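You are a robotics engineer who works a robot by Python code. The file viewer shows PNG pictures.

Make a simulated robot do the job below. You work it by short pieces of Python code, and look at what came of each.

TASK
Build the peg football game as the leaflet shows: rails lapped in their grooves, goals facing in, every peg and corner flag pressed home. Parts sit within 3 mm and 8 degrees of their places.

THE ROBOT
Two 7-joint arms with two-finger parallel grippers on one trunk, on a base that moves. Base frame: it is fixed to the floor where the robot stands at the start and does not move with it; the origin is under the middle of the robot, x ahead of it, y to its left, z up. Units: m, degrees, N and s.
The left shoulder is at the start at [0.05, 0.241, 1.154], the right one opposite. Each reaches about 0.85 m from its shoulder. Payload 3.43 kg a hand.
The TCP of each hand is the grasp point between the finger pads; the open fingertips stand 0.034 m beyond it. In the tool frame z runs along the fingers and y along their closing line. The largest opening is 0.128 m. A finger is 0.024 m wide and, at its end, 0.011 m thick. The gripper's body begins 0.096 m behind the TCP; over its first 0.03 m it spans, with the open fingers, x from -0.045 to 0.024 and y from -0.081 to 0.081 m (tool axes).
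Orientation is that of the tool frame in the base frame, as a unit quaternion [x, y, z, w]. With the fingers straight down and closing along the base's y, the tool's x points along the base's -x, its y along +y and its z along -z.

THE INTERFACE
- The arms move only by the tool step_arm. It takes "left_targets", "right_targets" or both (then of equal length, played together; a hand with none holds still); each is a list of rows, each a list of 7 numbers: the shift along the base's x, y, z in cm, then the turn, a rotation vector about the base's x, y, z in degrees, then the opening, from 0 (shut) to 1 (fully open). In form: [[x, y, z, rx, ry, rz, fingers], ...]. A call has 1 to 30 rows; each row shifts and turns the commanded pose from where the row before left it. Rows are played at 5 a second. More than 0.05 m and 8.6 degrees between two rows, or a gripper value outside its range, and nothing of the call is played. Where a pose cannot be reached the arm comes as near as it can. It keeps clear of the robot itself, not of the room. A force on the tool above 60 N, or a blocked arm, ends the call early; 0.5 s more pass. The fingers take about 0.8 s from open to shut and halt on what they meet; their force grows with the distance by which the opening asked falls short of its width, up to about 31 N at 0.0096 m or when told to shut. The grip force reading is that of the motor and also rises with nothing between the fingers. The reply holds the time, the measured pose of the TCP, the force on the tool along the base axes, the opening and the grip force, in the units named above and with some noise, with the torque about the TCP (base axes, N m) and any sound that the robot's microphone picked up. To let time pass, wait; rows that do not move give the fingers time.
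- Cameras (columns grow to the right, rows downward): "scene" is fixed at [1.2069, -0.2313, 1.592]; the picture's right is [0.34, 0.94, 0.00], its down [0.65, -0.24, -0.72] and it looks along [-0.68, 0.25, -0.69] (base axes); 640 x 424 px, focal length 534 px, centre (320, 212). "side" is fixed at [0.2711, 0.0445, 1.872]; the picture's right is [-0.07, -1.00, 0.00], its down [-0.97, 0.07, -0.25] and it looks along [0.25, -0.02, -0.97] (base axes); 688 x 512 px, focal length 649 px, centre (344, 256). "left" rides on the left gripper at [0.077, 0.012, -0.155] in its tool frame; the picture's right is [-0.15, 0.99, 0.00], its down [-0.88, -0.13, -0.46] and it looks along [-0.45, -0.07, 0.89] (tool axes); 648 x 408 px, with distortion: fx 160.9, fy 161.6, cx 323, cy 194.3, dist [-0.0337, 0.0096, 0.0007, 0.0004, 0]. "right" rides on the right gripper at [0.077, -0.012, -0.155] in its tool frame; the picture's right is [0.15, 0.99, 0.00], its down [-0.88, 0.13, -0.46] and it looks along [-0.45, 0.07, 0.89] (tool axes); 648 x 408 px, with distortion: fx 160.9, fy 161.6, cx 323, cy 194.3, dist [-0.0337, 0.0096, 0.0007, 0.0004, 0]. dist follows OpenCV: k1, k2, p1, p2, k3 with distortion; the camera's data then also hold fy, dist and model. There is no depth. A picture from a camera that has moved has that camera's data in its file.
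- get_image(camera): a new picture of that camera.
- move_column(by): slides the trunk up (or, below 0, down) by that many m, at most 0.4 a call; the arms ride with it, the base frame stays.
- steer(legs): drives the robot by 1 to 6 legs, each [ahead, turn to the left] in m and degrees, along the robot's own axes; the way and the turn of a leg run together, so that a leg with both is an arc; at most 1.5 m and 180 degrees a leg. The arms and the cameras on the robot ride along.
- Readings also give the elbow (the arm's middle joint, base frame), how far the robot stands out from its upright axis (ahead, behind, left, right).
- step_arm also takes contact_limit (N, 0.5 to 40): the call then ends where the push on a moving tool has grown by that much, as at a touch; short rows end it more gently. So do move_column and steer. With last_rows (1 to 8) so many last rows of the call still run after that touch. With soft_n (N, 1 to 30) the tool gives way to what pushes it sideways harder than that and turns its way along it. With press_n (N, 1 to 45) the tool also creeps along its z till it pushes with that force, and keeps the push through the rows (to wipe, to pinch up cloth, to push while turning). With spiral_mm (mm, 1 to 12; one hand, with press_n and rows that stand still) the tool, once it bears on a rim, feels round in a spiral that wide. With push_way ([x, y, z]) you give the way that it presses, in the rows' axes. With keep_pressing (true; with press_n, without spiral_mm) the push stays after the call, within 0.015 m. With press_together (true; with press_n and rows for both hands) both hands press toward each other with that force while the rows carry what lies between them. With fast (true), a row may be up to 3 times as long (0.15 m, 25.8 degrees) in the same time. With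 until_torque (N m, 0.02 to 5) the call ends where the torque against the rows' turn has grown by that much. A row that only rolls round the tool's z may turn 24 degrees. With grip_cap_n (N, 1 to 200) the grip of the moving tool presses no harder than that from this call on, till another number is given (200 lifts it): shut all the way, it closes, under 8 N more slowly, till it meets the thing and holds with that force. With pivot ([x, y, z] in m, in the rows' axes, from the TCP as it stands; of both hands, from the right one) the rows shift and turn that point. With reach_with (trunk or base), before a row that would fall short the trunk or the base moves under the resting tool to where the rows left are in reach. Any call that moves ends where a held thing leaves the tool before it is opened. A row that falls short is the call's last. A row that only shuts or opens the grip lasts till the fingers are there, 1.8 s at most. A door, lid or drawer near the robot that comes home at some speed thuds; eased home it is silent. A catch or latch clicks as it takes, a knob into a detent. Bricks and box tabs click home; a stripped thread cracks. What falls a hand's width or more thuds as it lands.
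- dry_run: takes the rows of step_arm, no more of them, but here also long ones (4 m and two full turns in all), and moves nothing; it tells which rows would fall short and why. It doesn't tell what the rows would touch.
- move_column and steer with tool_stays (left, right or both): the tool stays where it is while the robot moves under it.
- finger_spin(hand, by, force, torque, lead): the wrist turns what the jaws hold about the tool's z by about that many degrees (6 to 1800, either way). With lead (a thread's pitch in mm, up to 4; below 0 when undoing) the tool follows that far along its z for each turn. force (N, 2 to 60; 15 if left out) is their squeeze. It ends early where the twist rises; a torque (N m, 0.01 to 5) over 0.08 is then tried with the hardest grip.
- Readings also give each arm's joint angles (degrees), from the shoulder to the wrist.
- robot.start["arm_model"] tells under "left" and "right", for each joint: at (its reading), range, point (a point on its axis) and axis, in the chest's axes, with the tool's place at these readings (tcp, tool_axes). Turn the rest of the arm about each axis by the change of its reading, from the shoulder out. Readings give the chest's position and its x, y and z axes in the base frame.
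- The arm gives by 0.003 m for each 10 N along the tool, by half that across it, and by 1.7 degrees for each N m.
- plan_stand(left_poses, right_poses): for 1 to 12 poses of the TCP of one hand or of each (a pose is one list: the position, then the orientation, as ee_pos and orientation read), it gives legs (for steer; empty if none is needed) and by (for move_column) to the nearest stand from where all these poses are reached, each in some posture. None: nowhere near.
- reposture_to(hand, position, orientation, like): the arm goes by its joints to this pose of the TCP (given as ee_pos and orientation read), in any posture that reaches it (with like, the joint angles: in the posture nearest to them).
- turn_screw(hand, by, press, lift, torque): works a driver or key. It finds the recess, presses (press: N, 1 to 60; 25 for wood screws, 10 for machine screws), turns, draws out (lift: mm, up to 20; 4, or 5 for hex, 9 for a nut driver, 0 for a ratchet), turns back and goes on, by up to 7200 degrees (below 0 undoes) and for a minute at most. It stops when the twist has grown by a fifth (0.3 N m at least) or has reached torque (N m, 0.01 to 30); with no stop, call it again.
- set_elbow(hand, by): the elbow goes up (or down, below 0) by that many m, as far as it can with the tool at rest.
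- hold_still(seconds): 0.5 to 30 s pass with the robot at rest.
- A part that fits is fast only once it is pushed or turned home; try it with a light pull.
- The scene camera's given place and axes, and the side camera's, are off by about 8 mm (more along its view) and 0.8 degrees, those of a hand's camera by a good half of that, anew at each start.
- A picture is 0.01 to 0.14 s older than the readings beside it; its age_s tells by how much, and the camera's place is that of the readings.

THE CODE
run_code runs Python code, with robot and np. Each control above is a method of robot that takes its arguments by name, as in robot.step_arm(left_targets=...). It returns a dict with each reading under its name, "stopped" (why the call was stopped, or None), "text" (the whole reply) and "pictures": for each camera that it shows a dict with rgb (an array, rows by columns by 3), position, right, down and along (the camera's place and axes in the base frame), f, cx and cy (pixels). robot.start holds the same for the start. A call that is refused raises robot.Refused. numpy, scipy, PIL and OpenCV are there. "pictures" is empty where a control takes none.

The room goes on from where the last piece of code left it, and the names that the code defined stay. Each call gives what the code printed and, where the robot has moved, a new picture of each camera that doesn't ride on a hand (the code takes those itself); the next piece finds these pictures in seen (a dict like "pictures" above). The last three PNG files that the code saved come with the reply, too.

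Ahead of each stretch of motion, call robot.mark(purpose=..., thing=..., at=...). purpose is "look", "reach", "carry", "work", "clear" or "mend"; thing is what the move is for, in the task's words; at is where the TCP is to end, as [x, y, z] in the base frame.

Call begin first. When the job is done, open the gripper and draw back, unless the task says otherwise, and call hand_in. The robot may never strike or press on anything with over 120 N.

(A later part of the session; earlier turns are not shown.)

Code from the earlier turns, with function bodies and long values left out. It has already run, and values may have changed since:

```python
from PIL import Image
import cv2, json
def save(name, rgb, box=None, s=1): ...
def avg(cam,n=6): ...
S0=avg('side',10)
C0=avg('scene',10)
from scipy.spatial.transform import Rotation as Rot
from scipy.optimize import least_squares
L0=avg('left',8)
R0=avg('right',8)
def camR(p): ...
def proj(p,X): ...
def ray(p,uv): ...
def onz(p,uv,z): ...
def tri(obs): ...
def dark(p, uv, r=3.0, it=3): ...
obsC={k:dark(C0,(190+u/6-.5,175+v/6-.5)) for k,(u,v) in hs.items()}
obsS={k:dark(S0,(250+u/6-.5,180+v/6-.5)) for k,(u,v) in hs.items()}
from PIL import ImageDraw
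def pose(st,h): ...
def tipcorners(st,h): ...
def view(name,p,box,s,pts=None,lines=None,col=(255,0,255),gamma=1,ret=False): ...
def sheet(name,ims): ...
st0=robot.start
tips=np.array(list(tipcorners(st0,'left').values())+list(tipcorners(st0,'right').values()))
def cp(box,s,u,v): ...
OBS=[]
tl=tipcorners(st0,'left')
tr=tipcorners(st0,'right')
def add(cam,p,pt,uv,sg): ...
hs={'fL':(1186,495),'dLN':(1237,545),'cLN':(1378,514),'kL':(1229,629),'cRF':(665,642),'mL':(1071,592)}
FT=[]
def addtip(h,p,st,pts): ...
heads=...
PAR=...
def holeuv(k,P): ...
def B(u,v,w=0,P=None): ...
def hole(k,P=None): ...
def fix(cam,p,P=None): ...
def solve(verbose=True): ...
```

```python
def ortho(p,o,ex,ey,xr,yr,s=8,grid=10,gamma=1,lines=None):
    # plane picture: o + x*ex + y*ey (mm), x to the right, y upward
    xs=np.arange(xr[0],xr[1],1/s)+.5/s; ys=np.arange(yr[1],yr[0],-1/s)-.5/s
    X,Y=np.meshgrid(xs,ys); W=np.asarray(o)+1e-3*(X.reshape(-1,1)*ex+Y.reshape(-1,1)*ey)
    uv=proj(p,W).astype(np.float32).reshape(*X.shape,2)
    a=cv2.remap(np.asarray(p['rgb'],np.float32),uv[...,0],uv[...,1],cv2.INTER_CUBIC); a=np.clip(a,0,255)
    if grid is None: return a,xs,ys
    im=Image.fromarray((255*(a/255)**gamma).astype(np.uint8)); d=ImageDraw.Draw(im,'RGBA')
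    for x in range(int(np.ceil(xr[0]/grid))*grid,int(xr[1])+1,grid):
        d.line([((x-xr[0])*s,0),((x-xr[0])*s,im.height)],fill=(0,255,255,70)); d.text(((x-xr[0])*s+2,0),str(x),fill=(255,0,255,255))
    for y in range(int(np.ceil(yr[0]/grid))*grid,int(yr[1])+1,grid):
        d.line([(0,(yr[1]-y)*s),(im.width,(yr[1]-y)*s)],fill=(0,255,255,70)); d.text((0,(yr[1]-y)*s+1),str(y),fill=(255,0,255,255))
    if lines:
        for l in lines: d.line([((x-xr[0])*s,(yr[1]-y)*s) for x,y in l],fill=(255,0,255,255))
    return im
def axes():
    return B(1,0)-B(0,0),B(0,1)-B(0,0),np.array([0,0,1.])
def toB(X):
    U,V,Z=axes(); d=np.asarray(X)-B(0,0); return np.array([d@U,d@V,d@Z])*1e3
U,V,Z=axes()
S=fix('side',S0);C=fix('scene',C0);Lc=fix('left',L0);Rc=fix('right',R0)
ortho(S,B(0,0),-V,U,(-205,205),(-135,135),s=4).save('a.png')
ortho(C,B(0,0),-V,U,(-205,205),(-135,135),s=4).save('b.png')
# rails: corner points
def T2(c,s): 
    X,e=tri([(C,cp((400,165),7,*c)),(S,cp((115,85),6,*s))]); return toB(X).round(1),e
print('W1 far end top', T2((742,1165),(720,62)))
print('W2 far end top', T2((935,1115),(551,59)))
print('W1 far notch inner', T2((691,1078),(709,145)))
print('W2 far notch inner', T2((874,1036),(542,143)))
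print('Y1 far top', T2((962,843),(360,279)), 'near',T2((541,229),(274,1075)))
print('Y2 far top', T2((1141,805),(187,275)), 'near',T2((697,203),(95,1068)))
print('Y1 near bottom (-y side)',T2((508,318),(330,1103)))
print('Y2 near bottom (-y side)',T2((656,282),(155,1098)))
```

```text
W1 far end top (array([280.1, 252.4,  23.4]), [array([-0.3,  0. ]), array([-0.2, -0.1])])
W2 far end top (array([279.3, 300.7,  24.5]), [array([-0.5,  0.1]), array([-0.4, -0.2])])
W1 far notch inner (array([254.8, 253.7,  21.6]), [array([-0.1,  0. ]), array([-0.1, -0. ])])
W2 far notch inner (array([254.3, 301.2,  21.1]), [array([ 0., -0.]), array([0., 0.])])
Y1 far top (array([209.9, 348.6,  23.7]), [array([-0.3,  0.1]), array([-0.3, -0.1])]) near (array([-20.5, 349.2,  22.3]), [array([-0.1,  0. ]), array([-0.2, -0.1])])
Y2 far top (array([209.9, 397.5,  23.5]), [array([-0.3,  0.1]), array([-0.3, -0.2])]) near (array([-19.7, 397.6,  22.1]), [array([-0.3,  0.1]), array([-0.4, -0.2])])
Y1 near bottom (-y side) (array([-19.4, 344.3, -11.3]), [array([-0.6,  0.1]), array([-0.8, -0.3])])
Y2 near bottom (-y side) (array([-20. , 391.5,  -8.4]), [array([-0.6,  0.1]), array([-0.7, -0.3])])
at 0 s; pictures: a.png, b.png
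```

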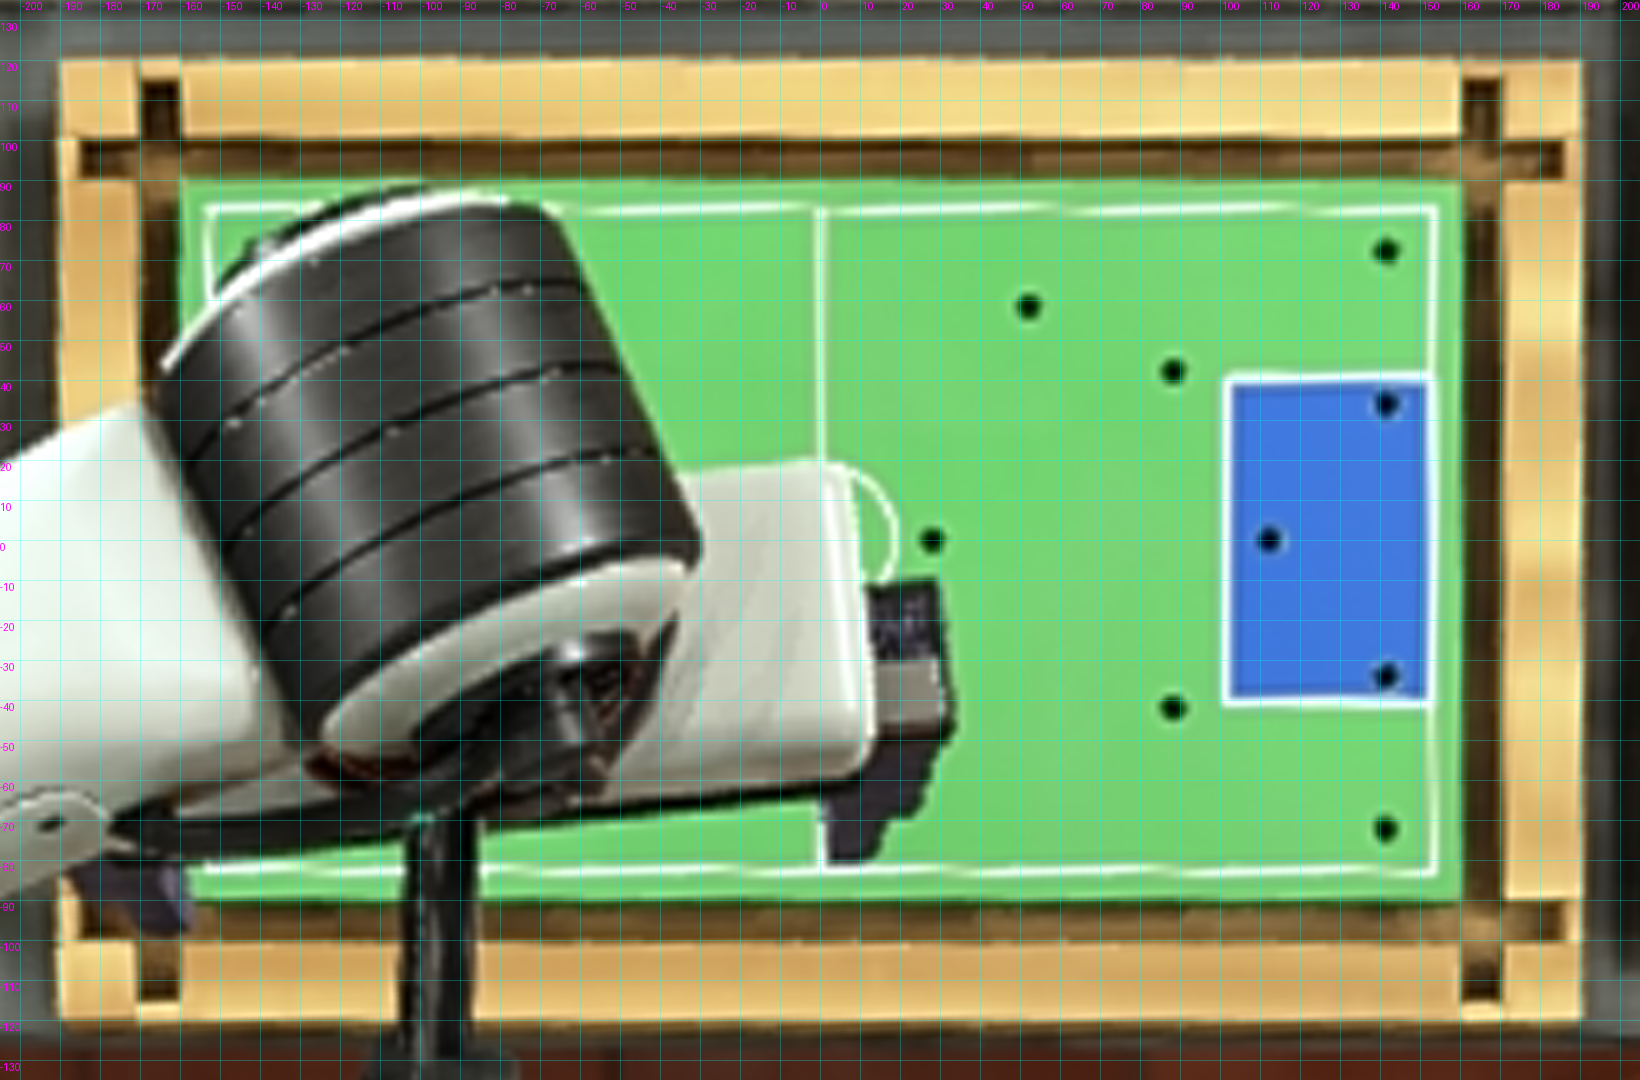

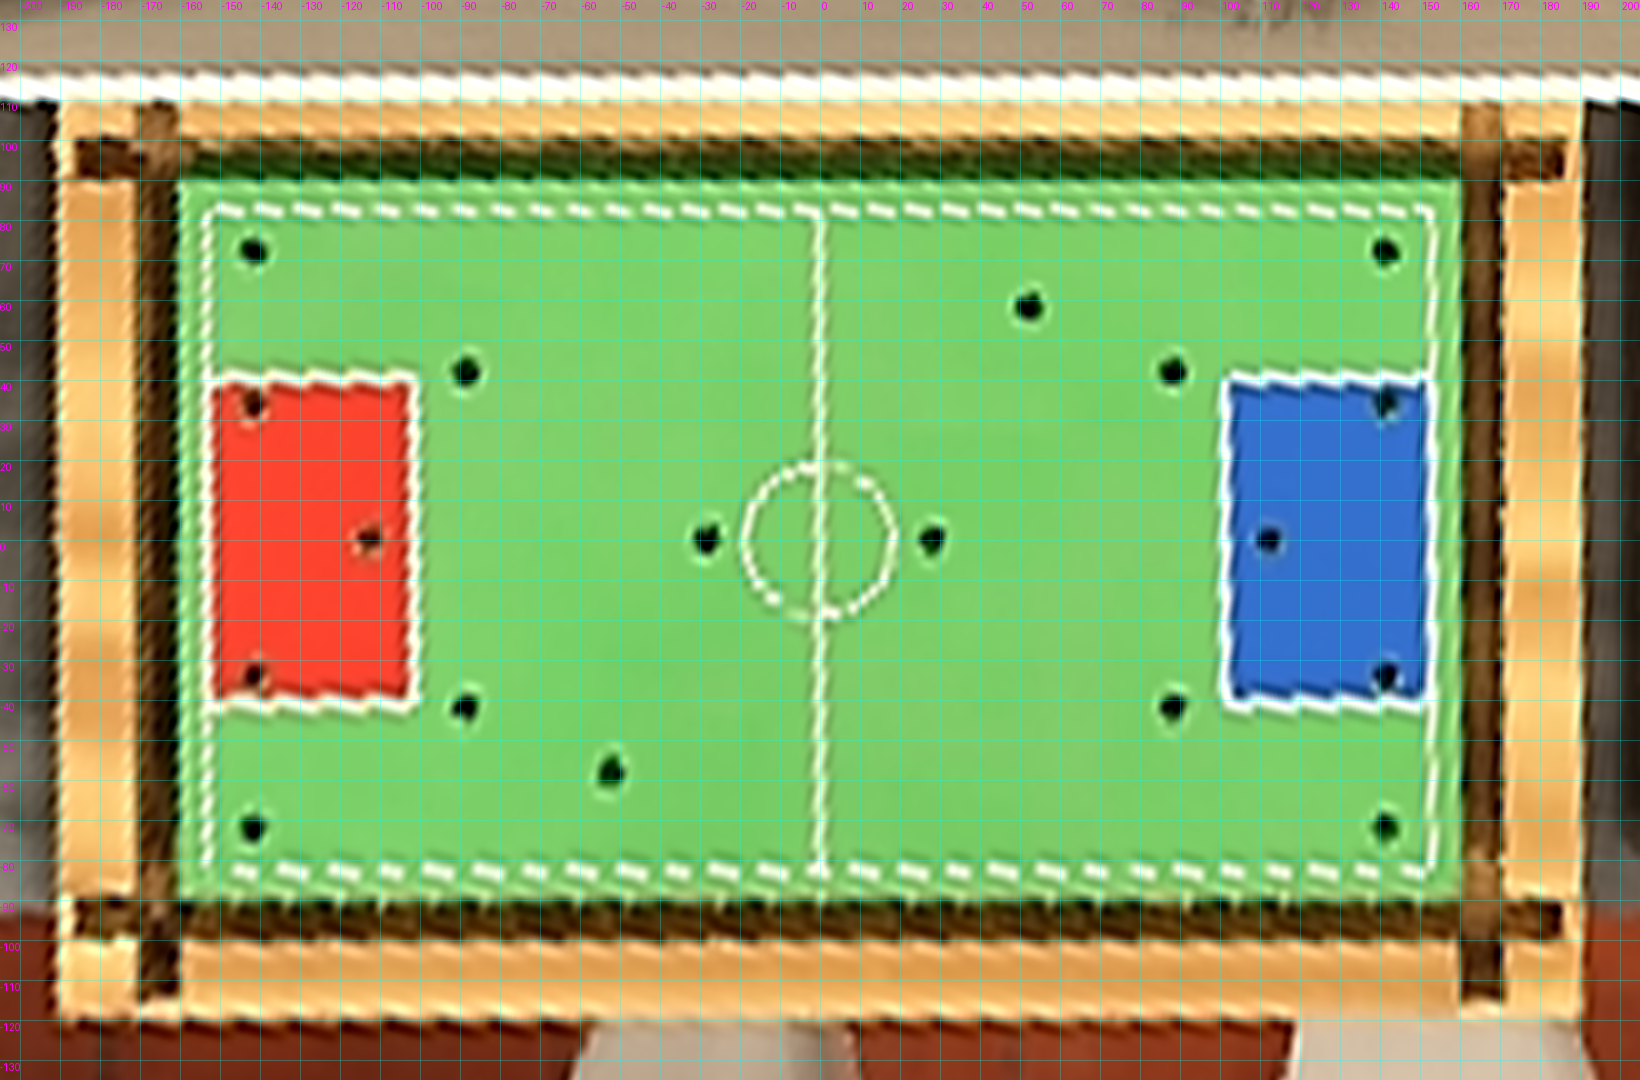

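```python
sheet('a.png',[ortho(S,B(0,0,.0225),-V,U,(-415,-235),(-105,295),s=3),ortho(C,B(0,0,.0225),-V,U,(-415,-235),(-105,295),s=3)])
ims=[ortho(C,B(0,v,0),U,Z,(-105,295),(-40,40),s=4) for v in(.2485,.2965,.3445,.3925)]
o=Image.new('RGB',(1600,4*325)); [o.paste(im,(0,325*i)) for i,im in enumerate(ims)]; o.save('b.png')
# leaflet corners
for nm,c,s in(('top right',(193.2,316.5),(537,15.2)),('top left',(527.3,248.8),(233.3,8.3))):
    X,e=tri([(C,np.array(c)),(S,np.array(s))]); print(nm,X,toB(X),e)
for s in ((252.5,179.5),(498.5,186)):
    print([toB(onz(S,s,z)[0]) for z in(.82,.825)])
# goals
def T3(c,s): 
    X,e=tri([(C,cp((70,215),6,*c)),(S,cp((495,105),6,*s))]); return toB(X).round(1),e
print('G1 near top',T3((582,712),(301,330)),'far top',T3((596,982),(291,72)))
print('G2 near top',T3((200,792),(654,340)),'far top',T3((185,1072),(637,78)))
print('tray far right',T3((50,1265),(728,105)), 'near left',T3((742,95),(104,1313)), 'near right',T3((132,200),(828,1335)))
for k in PAR:
    if k[0] in 'HF' and k[-1]=='x': print(k[:-1],toB(np.array([PAR[k[:-1]+a] for a in 'xyz'])).round(1))
```

```text
top right [ 0.8087 -0.254   1.083 ] [ 293.5704 -202.4581  242.0697] [array([-0.4, -0. ]), array([-0.3, -0. ])]
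top left [0.8543 0.164  1.0833] [293.9448 218.019  242.3796] [array([-0.6,  0.1]), array([-0.4, -0.3])]
[array([143.618 , 218.3852, -20.8899]), array([141.6648, 217.5382, -15.8899])]
[array([ 143.4691, -203.9076,  -20.8899]), array([ 141.5166, -202.7353,  -15.8899])]
G1 near top (array([ 166.6, -266. ,   42.9]), [array([0.5, 0. ]), array([0.5, 0. ])]) far top (array([ 243.8, -266.6,   41.9]), [array([0.1, 0. ]), array([0.1, 0. ])])
G2 near top (array([ 166.5, -361. ,   42.4]), [array([0.3, 0. ]), array([ 0.3, -0. ])]) far top (array([ 244.1, -361.4,   42.7]), [array([0.1, 0. ]), array([ 0.1, -0. ])])
tray far right (array([ 259.8, -405.1,   -2.8]), [array([-0.2, -0. ]), array([-0.2,  0. ])]) near left (array([ -95.5, -214.3,   -5.3]), [array([-0., -0.]), array([-0., -0.])]) near right (array([ -95.9, -405.6,   -4.9]), [array([0.1, 0. ]), array([0.1, 0. ])])
Hr1 [ -71.  -237.8   24.2]
Hb1 [ -70.3 -286.2   24.1]
Hk [ -71.3 -333.9   24.1]
Hr2 [ -71.4 -382.5   24.2]
Hb2 [ -18.2 -238.4   24.2]
Hy [ -18.2 -286.4   24.3]
Hr3 [ -18.4 -334.    24.2]
Hb3 [ -18.5 -382.2   24.2]
Hr4 [  33.5 -286.    24.1]
Hb4 [  33.6 -333.9   24.1]
F1 [  85.5 -237.9   45.4]
F2 [  85.7 -285.8   45.4]
F3 [  85.8 -333.8   45.3]
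F4 [  85.7 -382.4   45.3]
at 0 s; pictures: a.png, b.png
```

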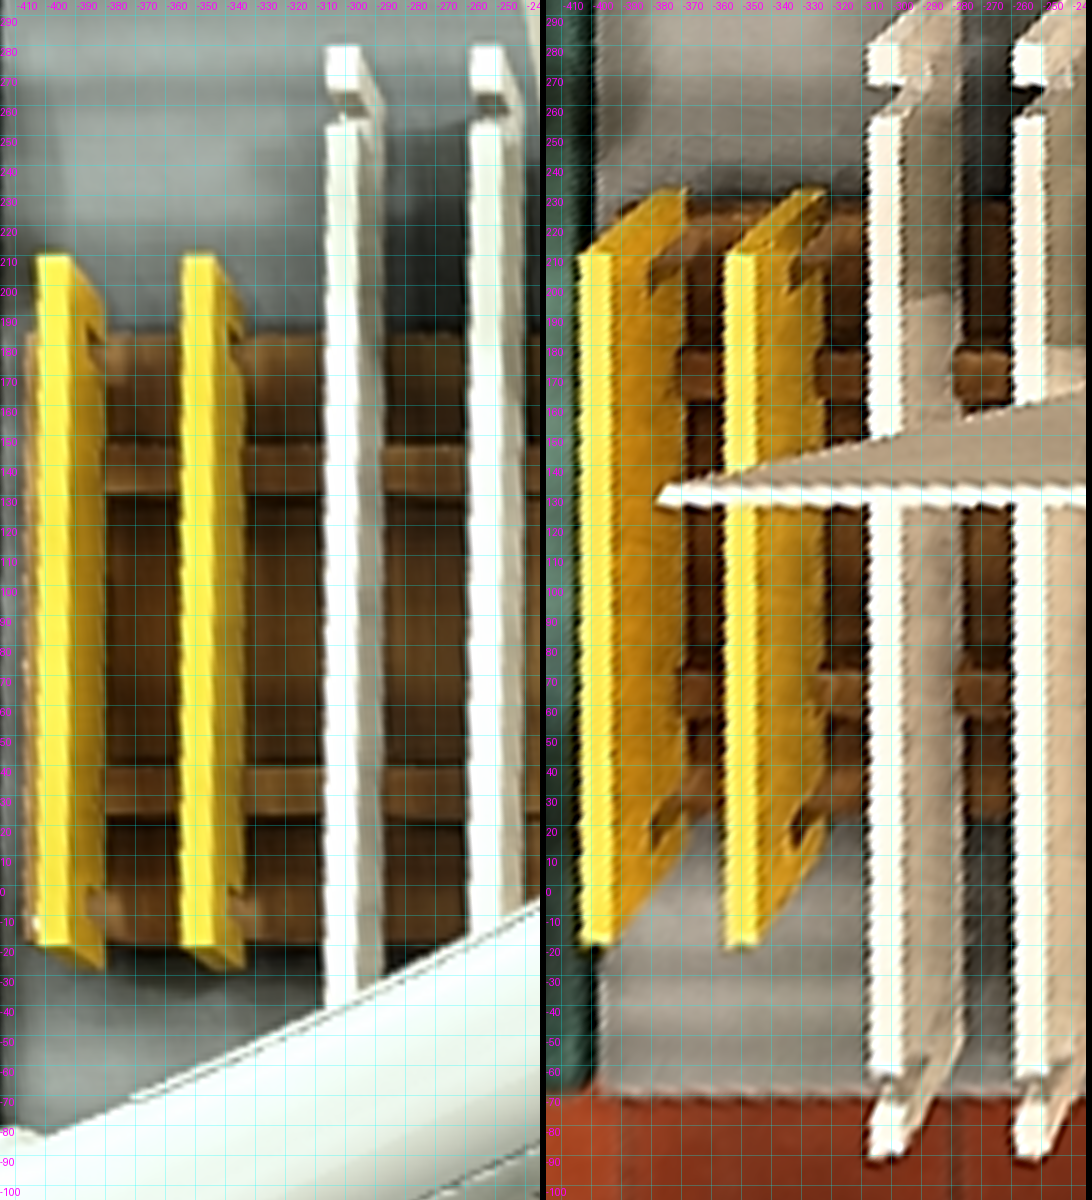

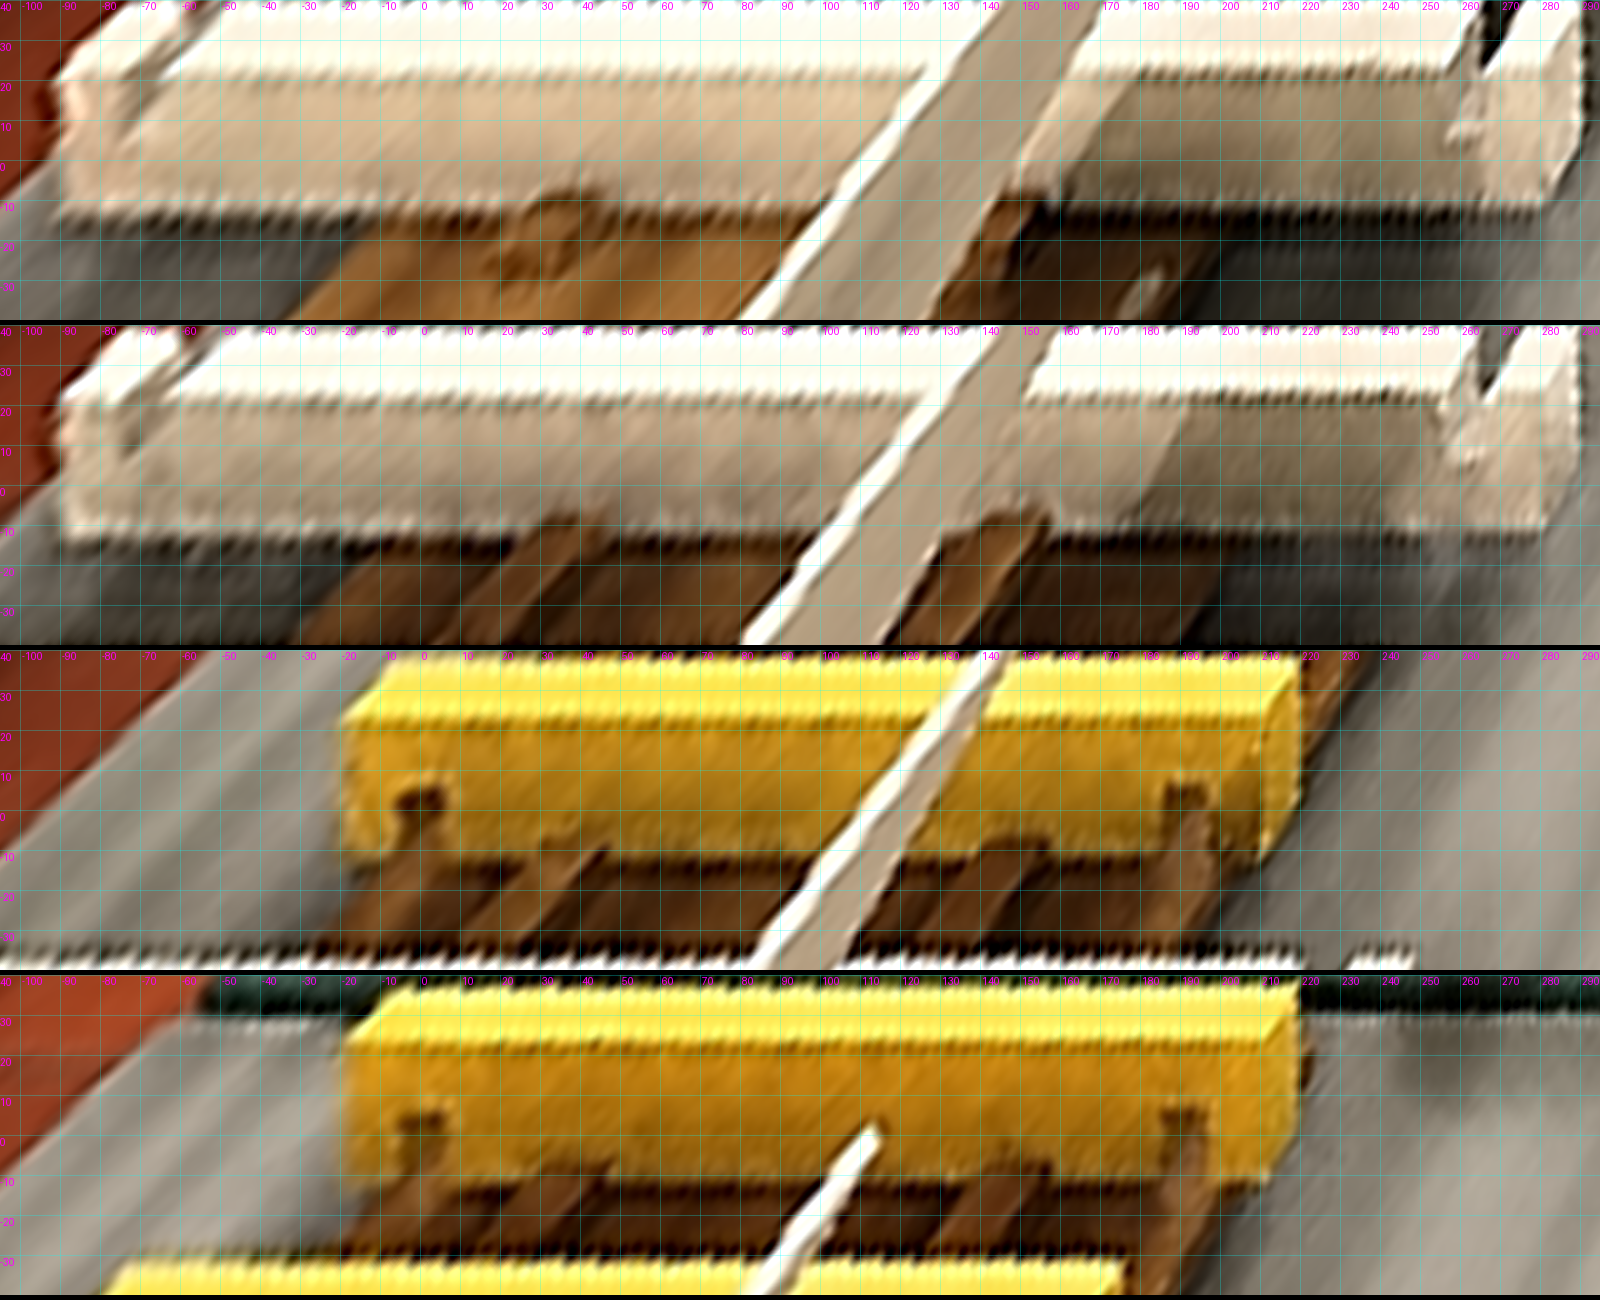

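```python
print(np.array([robot.get_image(camera='left')['pictures']['left']['position'] for i in range(5)]))
YB=np.degrees(PAR['byaw'])
def Rdown(yaw): return Rot.from_euler('z',yaw,degrees=True).as_matrix()@np.diag([-1.,1,-1])
def Bm(u,v,w): return B(u*1e-3,v*1e-3,w*1e-3)
def P7(X,yaw): return list(map(float,X))+list(map(float,Rot.from_matrix(Rdown(yaw)).as_quat()))
lp=[P7(Bm(95,253,38),YB),P7(Bm(95,397,38),YB),P7(Bm(95,397,100),YB),P7(Bm(95,0,38),YB+90),P7(Bm(-95,0,38),YB+90),P7(Bm(0,-165,38),YB),P7(Bm(0,-165,100),YB),P7(Bm(0,165,38),YB)]
rp=[P7(Bm(205,-266,50),YB-90),P7(Bm(205,-361,50),YB-90),P7(Bm(205,-361,120),YB-90),P7(Bm(-71,-382,36),YB-90),P7(Bm(72,142,48),YB-90),P7(Bm(72,142,120),YB-90),P7(Bm(-72,142,48),YB-90),P7(Bm(0,-142,50),YB+90),P7(Bm(-72,-142,48),YB-90)]
r=robot.plan_stand(left_poses=lp,right_poses=rp); print(r['text'])
AM=robot.start['arm_model']
def fk(h,q):
    m=AM[h]; T=np.eye(4); pts=[]
    for i in range(7):
        Rj=Rot.from_rotvec(np.array(m['axis'][i])*np.radians(q[i]-m['at'][i])).as_matrix(); p=np.array(m['point'][i])
        pts.append(T[:3,:3]@p+T[:3,3]); A=np.eye(4); A[:3,:3]=Rj; A[:3,3]=p-Rj@p; T=T@A
    return T[:3,:3]@np.array(m['tcp'])+T[:3,3],T[:3,:3]@np.array(m['tool_axes']).T,pts
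def ik(h,X,Rm,chest,q0):
    rg=np.array(AM[h]['range'])
    def f(q):
        p,R_,_=fk(h,q); return np.r_[(p+chest-X)*1000,np.degrees(Rot.from_matrix(R_@Rm.T).as_rotvec())*3,(q-q0)*.004]
    s=least_squares(f,np.clip(q0,rg[:,0]+1,rg[:,1]-1),bounds=(rg[:,0],rg[:,1])); return s.x,np.abs(s.fun[:6]).max()
for dx in (.12,.15):
    print(dx)
    for h,ps in(('left',lp),('right',rp)):
        for p in ps:
            q0=np.array(AM[h]['at']); 
            if h=='right': q0[6]=-60 if Rot.from_quat(p[3:]).as_matrix()[1,0]>0 else 110
            q,e=ik(h,np.array(p[:3]),Rot.from_quat(p[3:]).as_matrix(),np.array([dx,0,1.1534]),q0); print(h,toB(p[:3]).round(),q.round(),round(e,1),(fk(h,q)[2][3]+[dx,0,1.1534]).round(2))
# robot's front
print('knee',tri([(C,np.array([218,190.])),(S,np.array([438,490.]))]))
```

```text
[[0.3586 0.0733 1.2209]
 [0.3586 0.0733 1.2209]
 [0.3586 0.0733 1.2209]
 [0.3586 0.0733 1.2209]
 [0.3586 0.0733 1.2209]]
legs: None
by: None
0.12
left [ 95. 253.  38.] [  94.   36. -103.   80.  -85.   80. -143.] 0.0 [0.43 0.41 1.17]
left [ 95. 397.  38.] [  93.   47. -103.   70.  -84.   81. -164.] 0.0 [0.39 0.46 1.16]
left [ 95. 397. 100.] [  99.   48. -101.   71.  -83.   88. -164.] 0.0 [0.39 0.46 1.18]
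left [95.  0. 38.] [  94.   -0. -105.   64.  -79.   79.  -34.] 0.0 [0.48 0.22 1.17]
left [-95.   0.  38.] [  95.   11. -102.  112.  -89.   78.    4.] 0.0 [0.48 0.28 1.18]
left [   0. -165.   38.] [  93.  -23. -102.   58.  -81.   80. -107.] 0.0 [0.45 0.1  1.16]
left [   0. -165.  100.] [  99.  -22.  -97.   58.  -77.   85. -107.] 0.0 [0.45 0.11 1.2 ]
left [ -0. 165.  38.] [  95.   36. -103.  106.  -89.   79. -118.] 0.0 [0.43 0.41 1.17]
right [ 205. -266.   50.] [-66. 147.  39.  71. -56.  60. -63.] 13.8 [ 0.42 -0.4   1.25]
right [ 205. -361.   50.] [-66. 147.  27.  59. -43.  63. -81.] 3.5 [ 0.42 -0.4   1.24]
right [ 205. -361.  120.] [-62. 146.  33.  55. -47.  75. -80.] 0.0 [ 0.41 -0.4   1.26]
right [ -71. -382.   36.] [-10. 116. -13. 128. -83.  55. -48.] 0.0 [ 0.21 -0.52  1.28]
right [ 72. 142.  48.] [-66. 147.  58. 113. -82.  31.  -9.] 124.3 [ 0.42 -0.4   1.25]
right [ 72. 142. 120.] [-66. 147.  67. 111. -78.  39. -10.] 109.0 [ 0.42 -0.39  1.26]
right [-72. 142.  48.] [-66. 147.  61. 127. -86.  33.   6.] 119.5 [ 0.42 -0.4   1.25]
right [  -0. -142.   50.] [-60. 147.  49. 115. -75.  59. 165.] 0.0 [ 0.41 -0.4   1.28]
right [ -72. -142.   48.] [-56. 147.  46. 130. -80.  55.  -2.] 0.0 [ 0.4  -0.4   1.29]
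0.15
left [ 95. 253.  38.] [  94.   40. -103.   89.  -86.   80. -138.] 0.0 [0.45 0.43 1.17]
left [ 95. 397.  38.] [  94.   53. -104.   80.  -86.   80. -160.] 0.0 [0.4  0.48 1.16]
left [ 95. 397. 100.] [ 100.   53. -101.   80.  -84.   88. -160.] 0.0 [0.4  0.48 1.18]
left [95.  0. 38.] [  95.    3. -105.   73.  -80.   77.  -27.] 0.0 [0.51 0.24 1.18]
left [-95.   0.  38.] [  94.   10. -101.  117.  -91.   79.   10.] 0.0 [0.51 0.28 1.17]
left [   0. -165.   38.] [  93.  -22. -102.   65.  -82.   80. -100.] 0.0 [0.48 0.11 1.17]
left [   0. -165.  100.] [ 100.  -21.  -97.   66.  -77.   84. -101.] 0.0 [0.48 0.11 1.2 ]
left [ -0. 165.  38.] [  95.   39. -104.  113.  -90.   79. -113.] 0.0 [0.45 0.42 1.17]
right [ 205. -266.   50.] [-66. 147.  40.  73. -57.  64. -61.] 1.7 [ 0.45 -0.4   1.25]
right [ 205. -361.   50.] [-63. 141.  31.  68. -51.  64. -75.] 0.0 [ 0.43 -0.43  1.25]
right [ 205. -361.  120.] [-56. 141.  31.  67. -50.  72. -76.] 0.0 [ 0.42 -0.43  1.28]
right [ -71. -382.   36.] [ -5. 123. -24. 134. -82.  48. -49.] 0.0 [ 0.23 -0.51  1.31]
right [ 72. 142.  48.] [-66. 147.  59. 116. -83.  32.  -6.] 120.1 [ 0.45 -0.4   1.25]
right [ 72. 142. 120.] [-66. 147.  68. 114. -78.  40.  -7.] 104.8 [ 0.45 -0.39  1.26]
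right [-72. 142.  48.] [-66. 147.  62. 130. -87.  34.   9.] 118.4 [ 0.45 -0.4   1.25]
right [  -0. -142.   50.] [-57. 147.  46. 121. -76.  56. 169.] 0.0 [ 0.43 -0.4   1.29]
right [ -72. -142.   48.] [-54. 147.  46. 136. -83.  54.   5.] 0.0 [ 0.42 -0.4   1.3 ]
knee (array([ 0.1613, -0.1161,  0.6909]), [array([8.3, 0.1]), array([12.2,  2. ])])
at 0 s; pictures: scene, side
```

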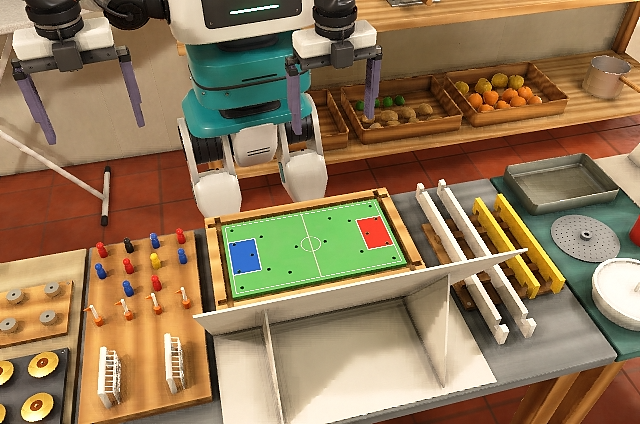

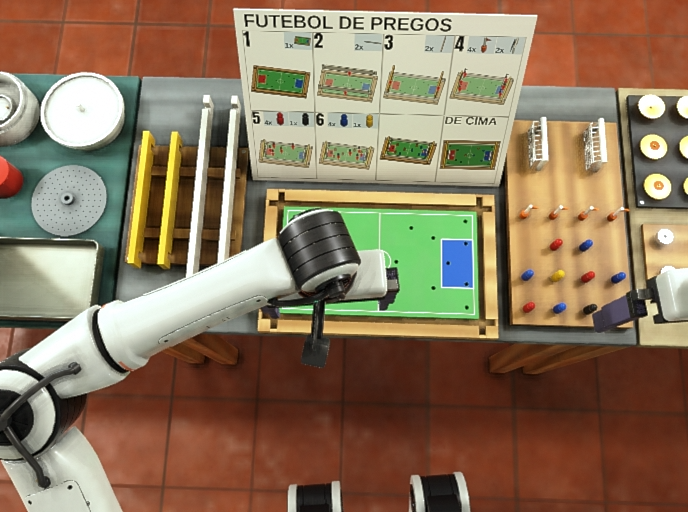

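```python
print(robot.plan_stand(left_poses=lp)['text']); print(robot.plan_stand(right_poses=rp)['text'])
print(robot.plan_stand(left_poses=lp[:5])['text']);print(robot.plan_stand(right_poses=rp[:4])['text']);print(robot.plan_stand(right_poses=rp[4:])['text'])
rng=np.random.default_rng(0); rg=np.array(AM['right']['range']); sols=[]
p=rp[8]
for i in range(25):
    q,e=ik('right',np.array(p[:3]),Rot.from_quat(p[3:]).as_matrix(),np.array([.14,0,1.1534]),rng.uniform(rg[:,0],rg[:,1]))
    if e<.1: print(q.round(),(fk('right',q)[2][3]+[.14,0,1.1534]).round(2))
```

```text
legs: [[0.15, 0.0], [0.0, -15.0]]
by: 0.0
legs: [[0.075, 0.0], [0.0, 30.0]]
by: -0.1
legs: [[0.15, 0.0], [0.0, -15.0]]
by: 0.0
legs: [[0.0, 18.4], [0.2372, 0.0], [0.0, -18.4]]
by: 0.0
legs: [[0.0, 56.3], [0.2704, 0.0], [0.0, -56.3]]
by: 0.0
[ 137.   21. -147.  134.  -72.   38.   -3.] [ 0.4  -0.34  1.36]
[-56. 146.  47. 134. -82.  56.   3.] [ 0.42 -0.4   1.29]
[  67.   45.  -72.  134. -101.  102.    1.] [ 0.41 -0.45  1.07]
[ 91.  46. -98. 134. -94.  85.   4.] [ 0.42 -0.45  1.15]
[-57. 145.  48. 134. -83.  57.   3.] [ 0.42 -0.41  1.29]
[  62.   43.  -67.  134. -103.  106.    0.] [ 0.4  -0.44  1.05]
at 0 s; pictures: scene, side
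```

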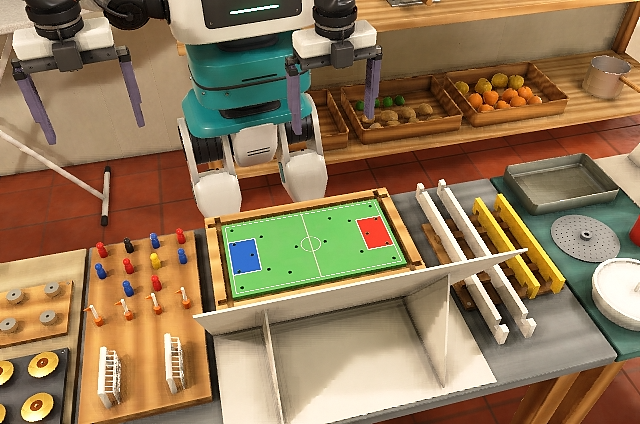

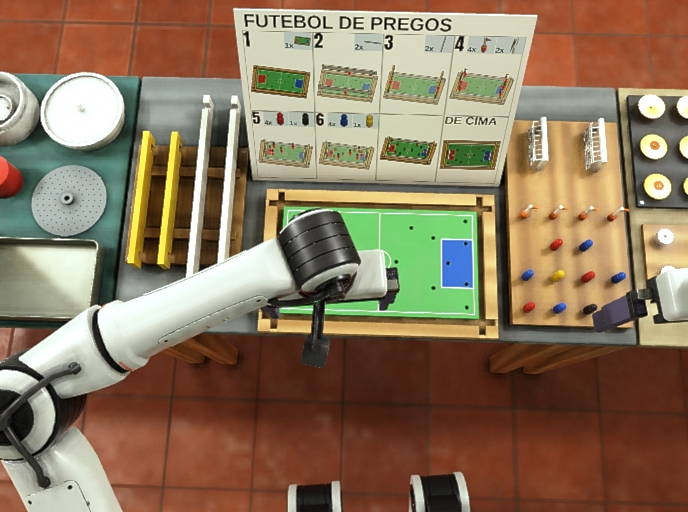

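```python
for dx in (.15,):
    for p in rp+[P7(Bm(0,142,50),YB-90),P7(Bm(-71,-238,36),YB-90),P7(Bm(-71,-238,100),YB-90),P7(Bm(205,-266,50),YB),P7(Bm(0,142,50),YB),P7(Bm(0,-142,50),YB-180)]:
        best=None
        for j7 in(-120,0,120):
            q,e=ik('right',np.array(p[:3]),Rot.from_quat(p[3:]).as_matrix(),np.array([dx,0,1.1534]),np.array([95,30,-100,90,-85,80,j7]))
            if best is None or e<best[1]-.05: best=q,e
        q,e=best; print(toB(p[:3]).round(),q.round(),round(e,1),(fk('right',q)[2][3]+[dx,0,1.1534]).round(2))
view('a.png',C0,(160,0,350,225),6)
view('b.png',L0,(190,0,400,160),6)
view('c.png',R0,(330,0,648,200),5)
```

```text
[ 205. -266.   50.] [  95.   42. -104.   71.  -83.   81.  -55.] 0.0 [ 0.44 -0.43  1.17]
[ 205. -361.   50.] [  95.   50. -104.   68.  -83.   82.  -67.] 0.0 [ 0.41 -0.47  1.17]
[ 205. -361.  120.] [ 102.   50. -102.   67.  -82.   90.  -68.] 0.0 [ 0.41 -0.47  1.19]
[ -71. -382.   36.] [  92.   99. -101.  134.  -97.   84.  -48.] 0.0 [ 0.17 -0.55  1.15]
[ 72. 142.  48.] [  94.  -12. -102.   58.  -80.   81.  -15.] 0.0 [ 0.5  -0.16  1.17]
[ 72. 142. 120.] [ 102.  -12. -100.   57.  -73.   86.  -16.] 0.0 [ 0.49 -0.16  1.21]
[-72. 142.  48.] [  98.  -11. -102.   88.  -81.   77.   13.] 0.0 [ 0.5  -0.16  1.19]
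[  -0. -142.   50.] [ 108.   42. -116.  121.  -85.   71.  172.] 0.0 [ 0.43 -0.43  1.22]
[ -72. -142.   48.] [  94.   46. -101.  136.  -94.   82.    5.] 0.0 [ 0.43 -0.45  1.17]
[  0. 142.  50.] [  97.  -10. -103.   76.  -80.   78.   -0.] 0.0 [ 0.5  -0.17  1.18]
[ -71. -238.   36.] [  92.   69. -103.  140.  -98.   83.  -13.] 0.0 [ 0.33 -0.52  1.15]
[ -71. -238.  100.] [ 105.   70. -100.  141.  -84.   89.  -14.] 0.0 [ 0.32 -0.53  1.18]
[ 205. -266.   50.] [  94.   42. -101.   71.  -85.   82. -145.] 0.0 [ 0.44 -0.43  1.16]
[  0. 142.  50.] [ 94.  -9. -99.  76. -84.  82. -90.] 0.0 [ 0.5  -0.17  1.17]
[  -0. -142.   50.] [  97.   45. -103.  121.  -90.   81.   82.] 0.0 [ 0.43 -0.44  1.18]
at 0 s; pictures: a.png, b.png, c.png
```

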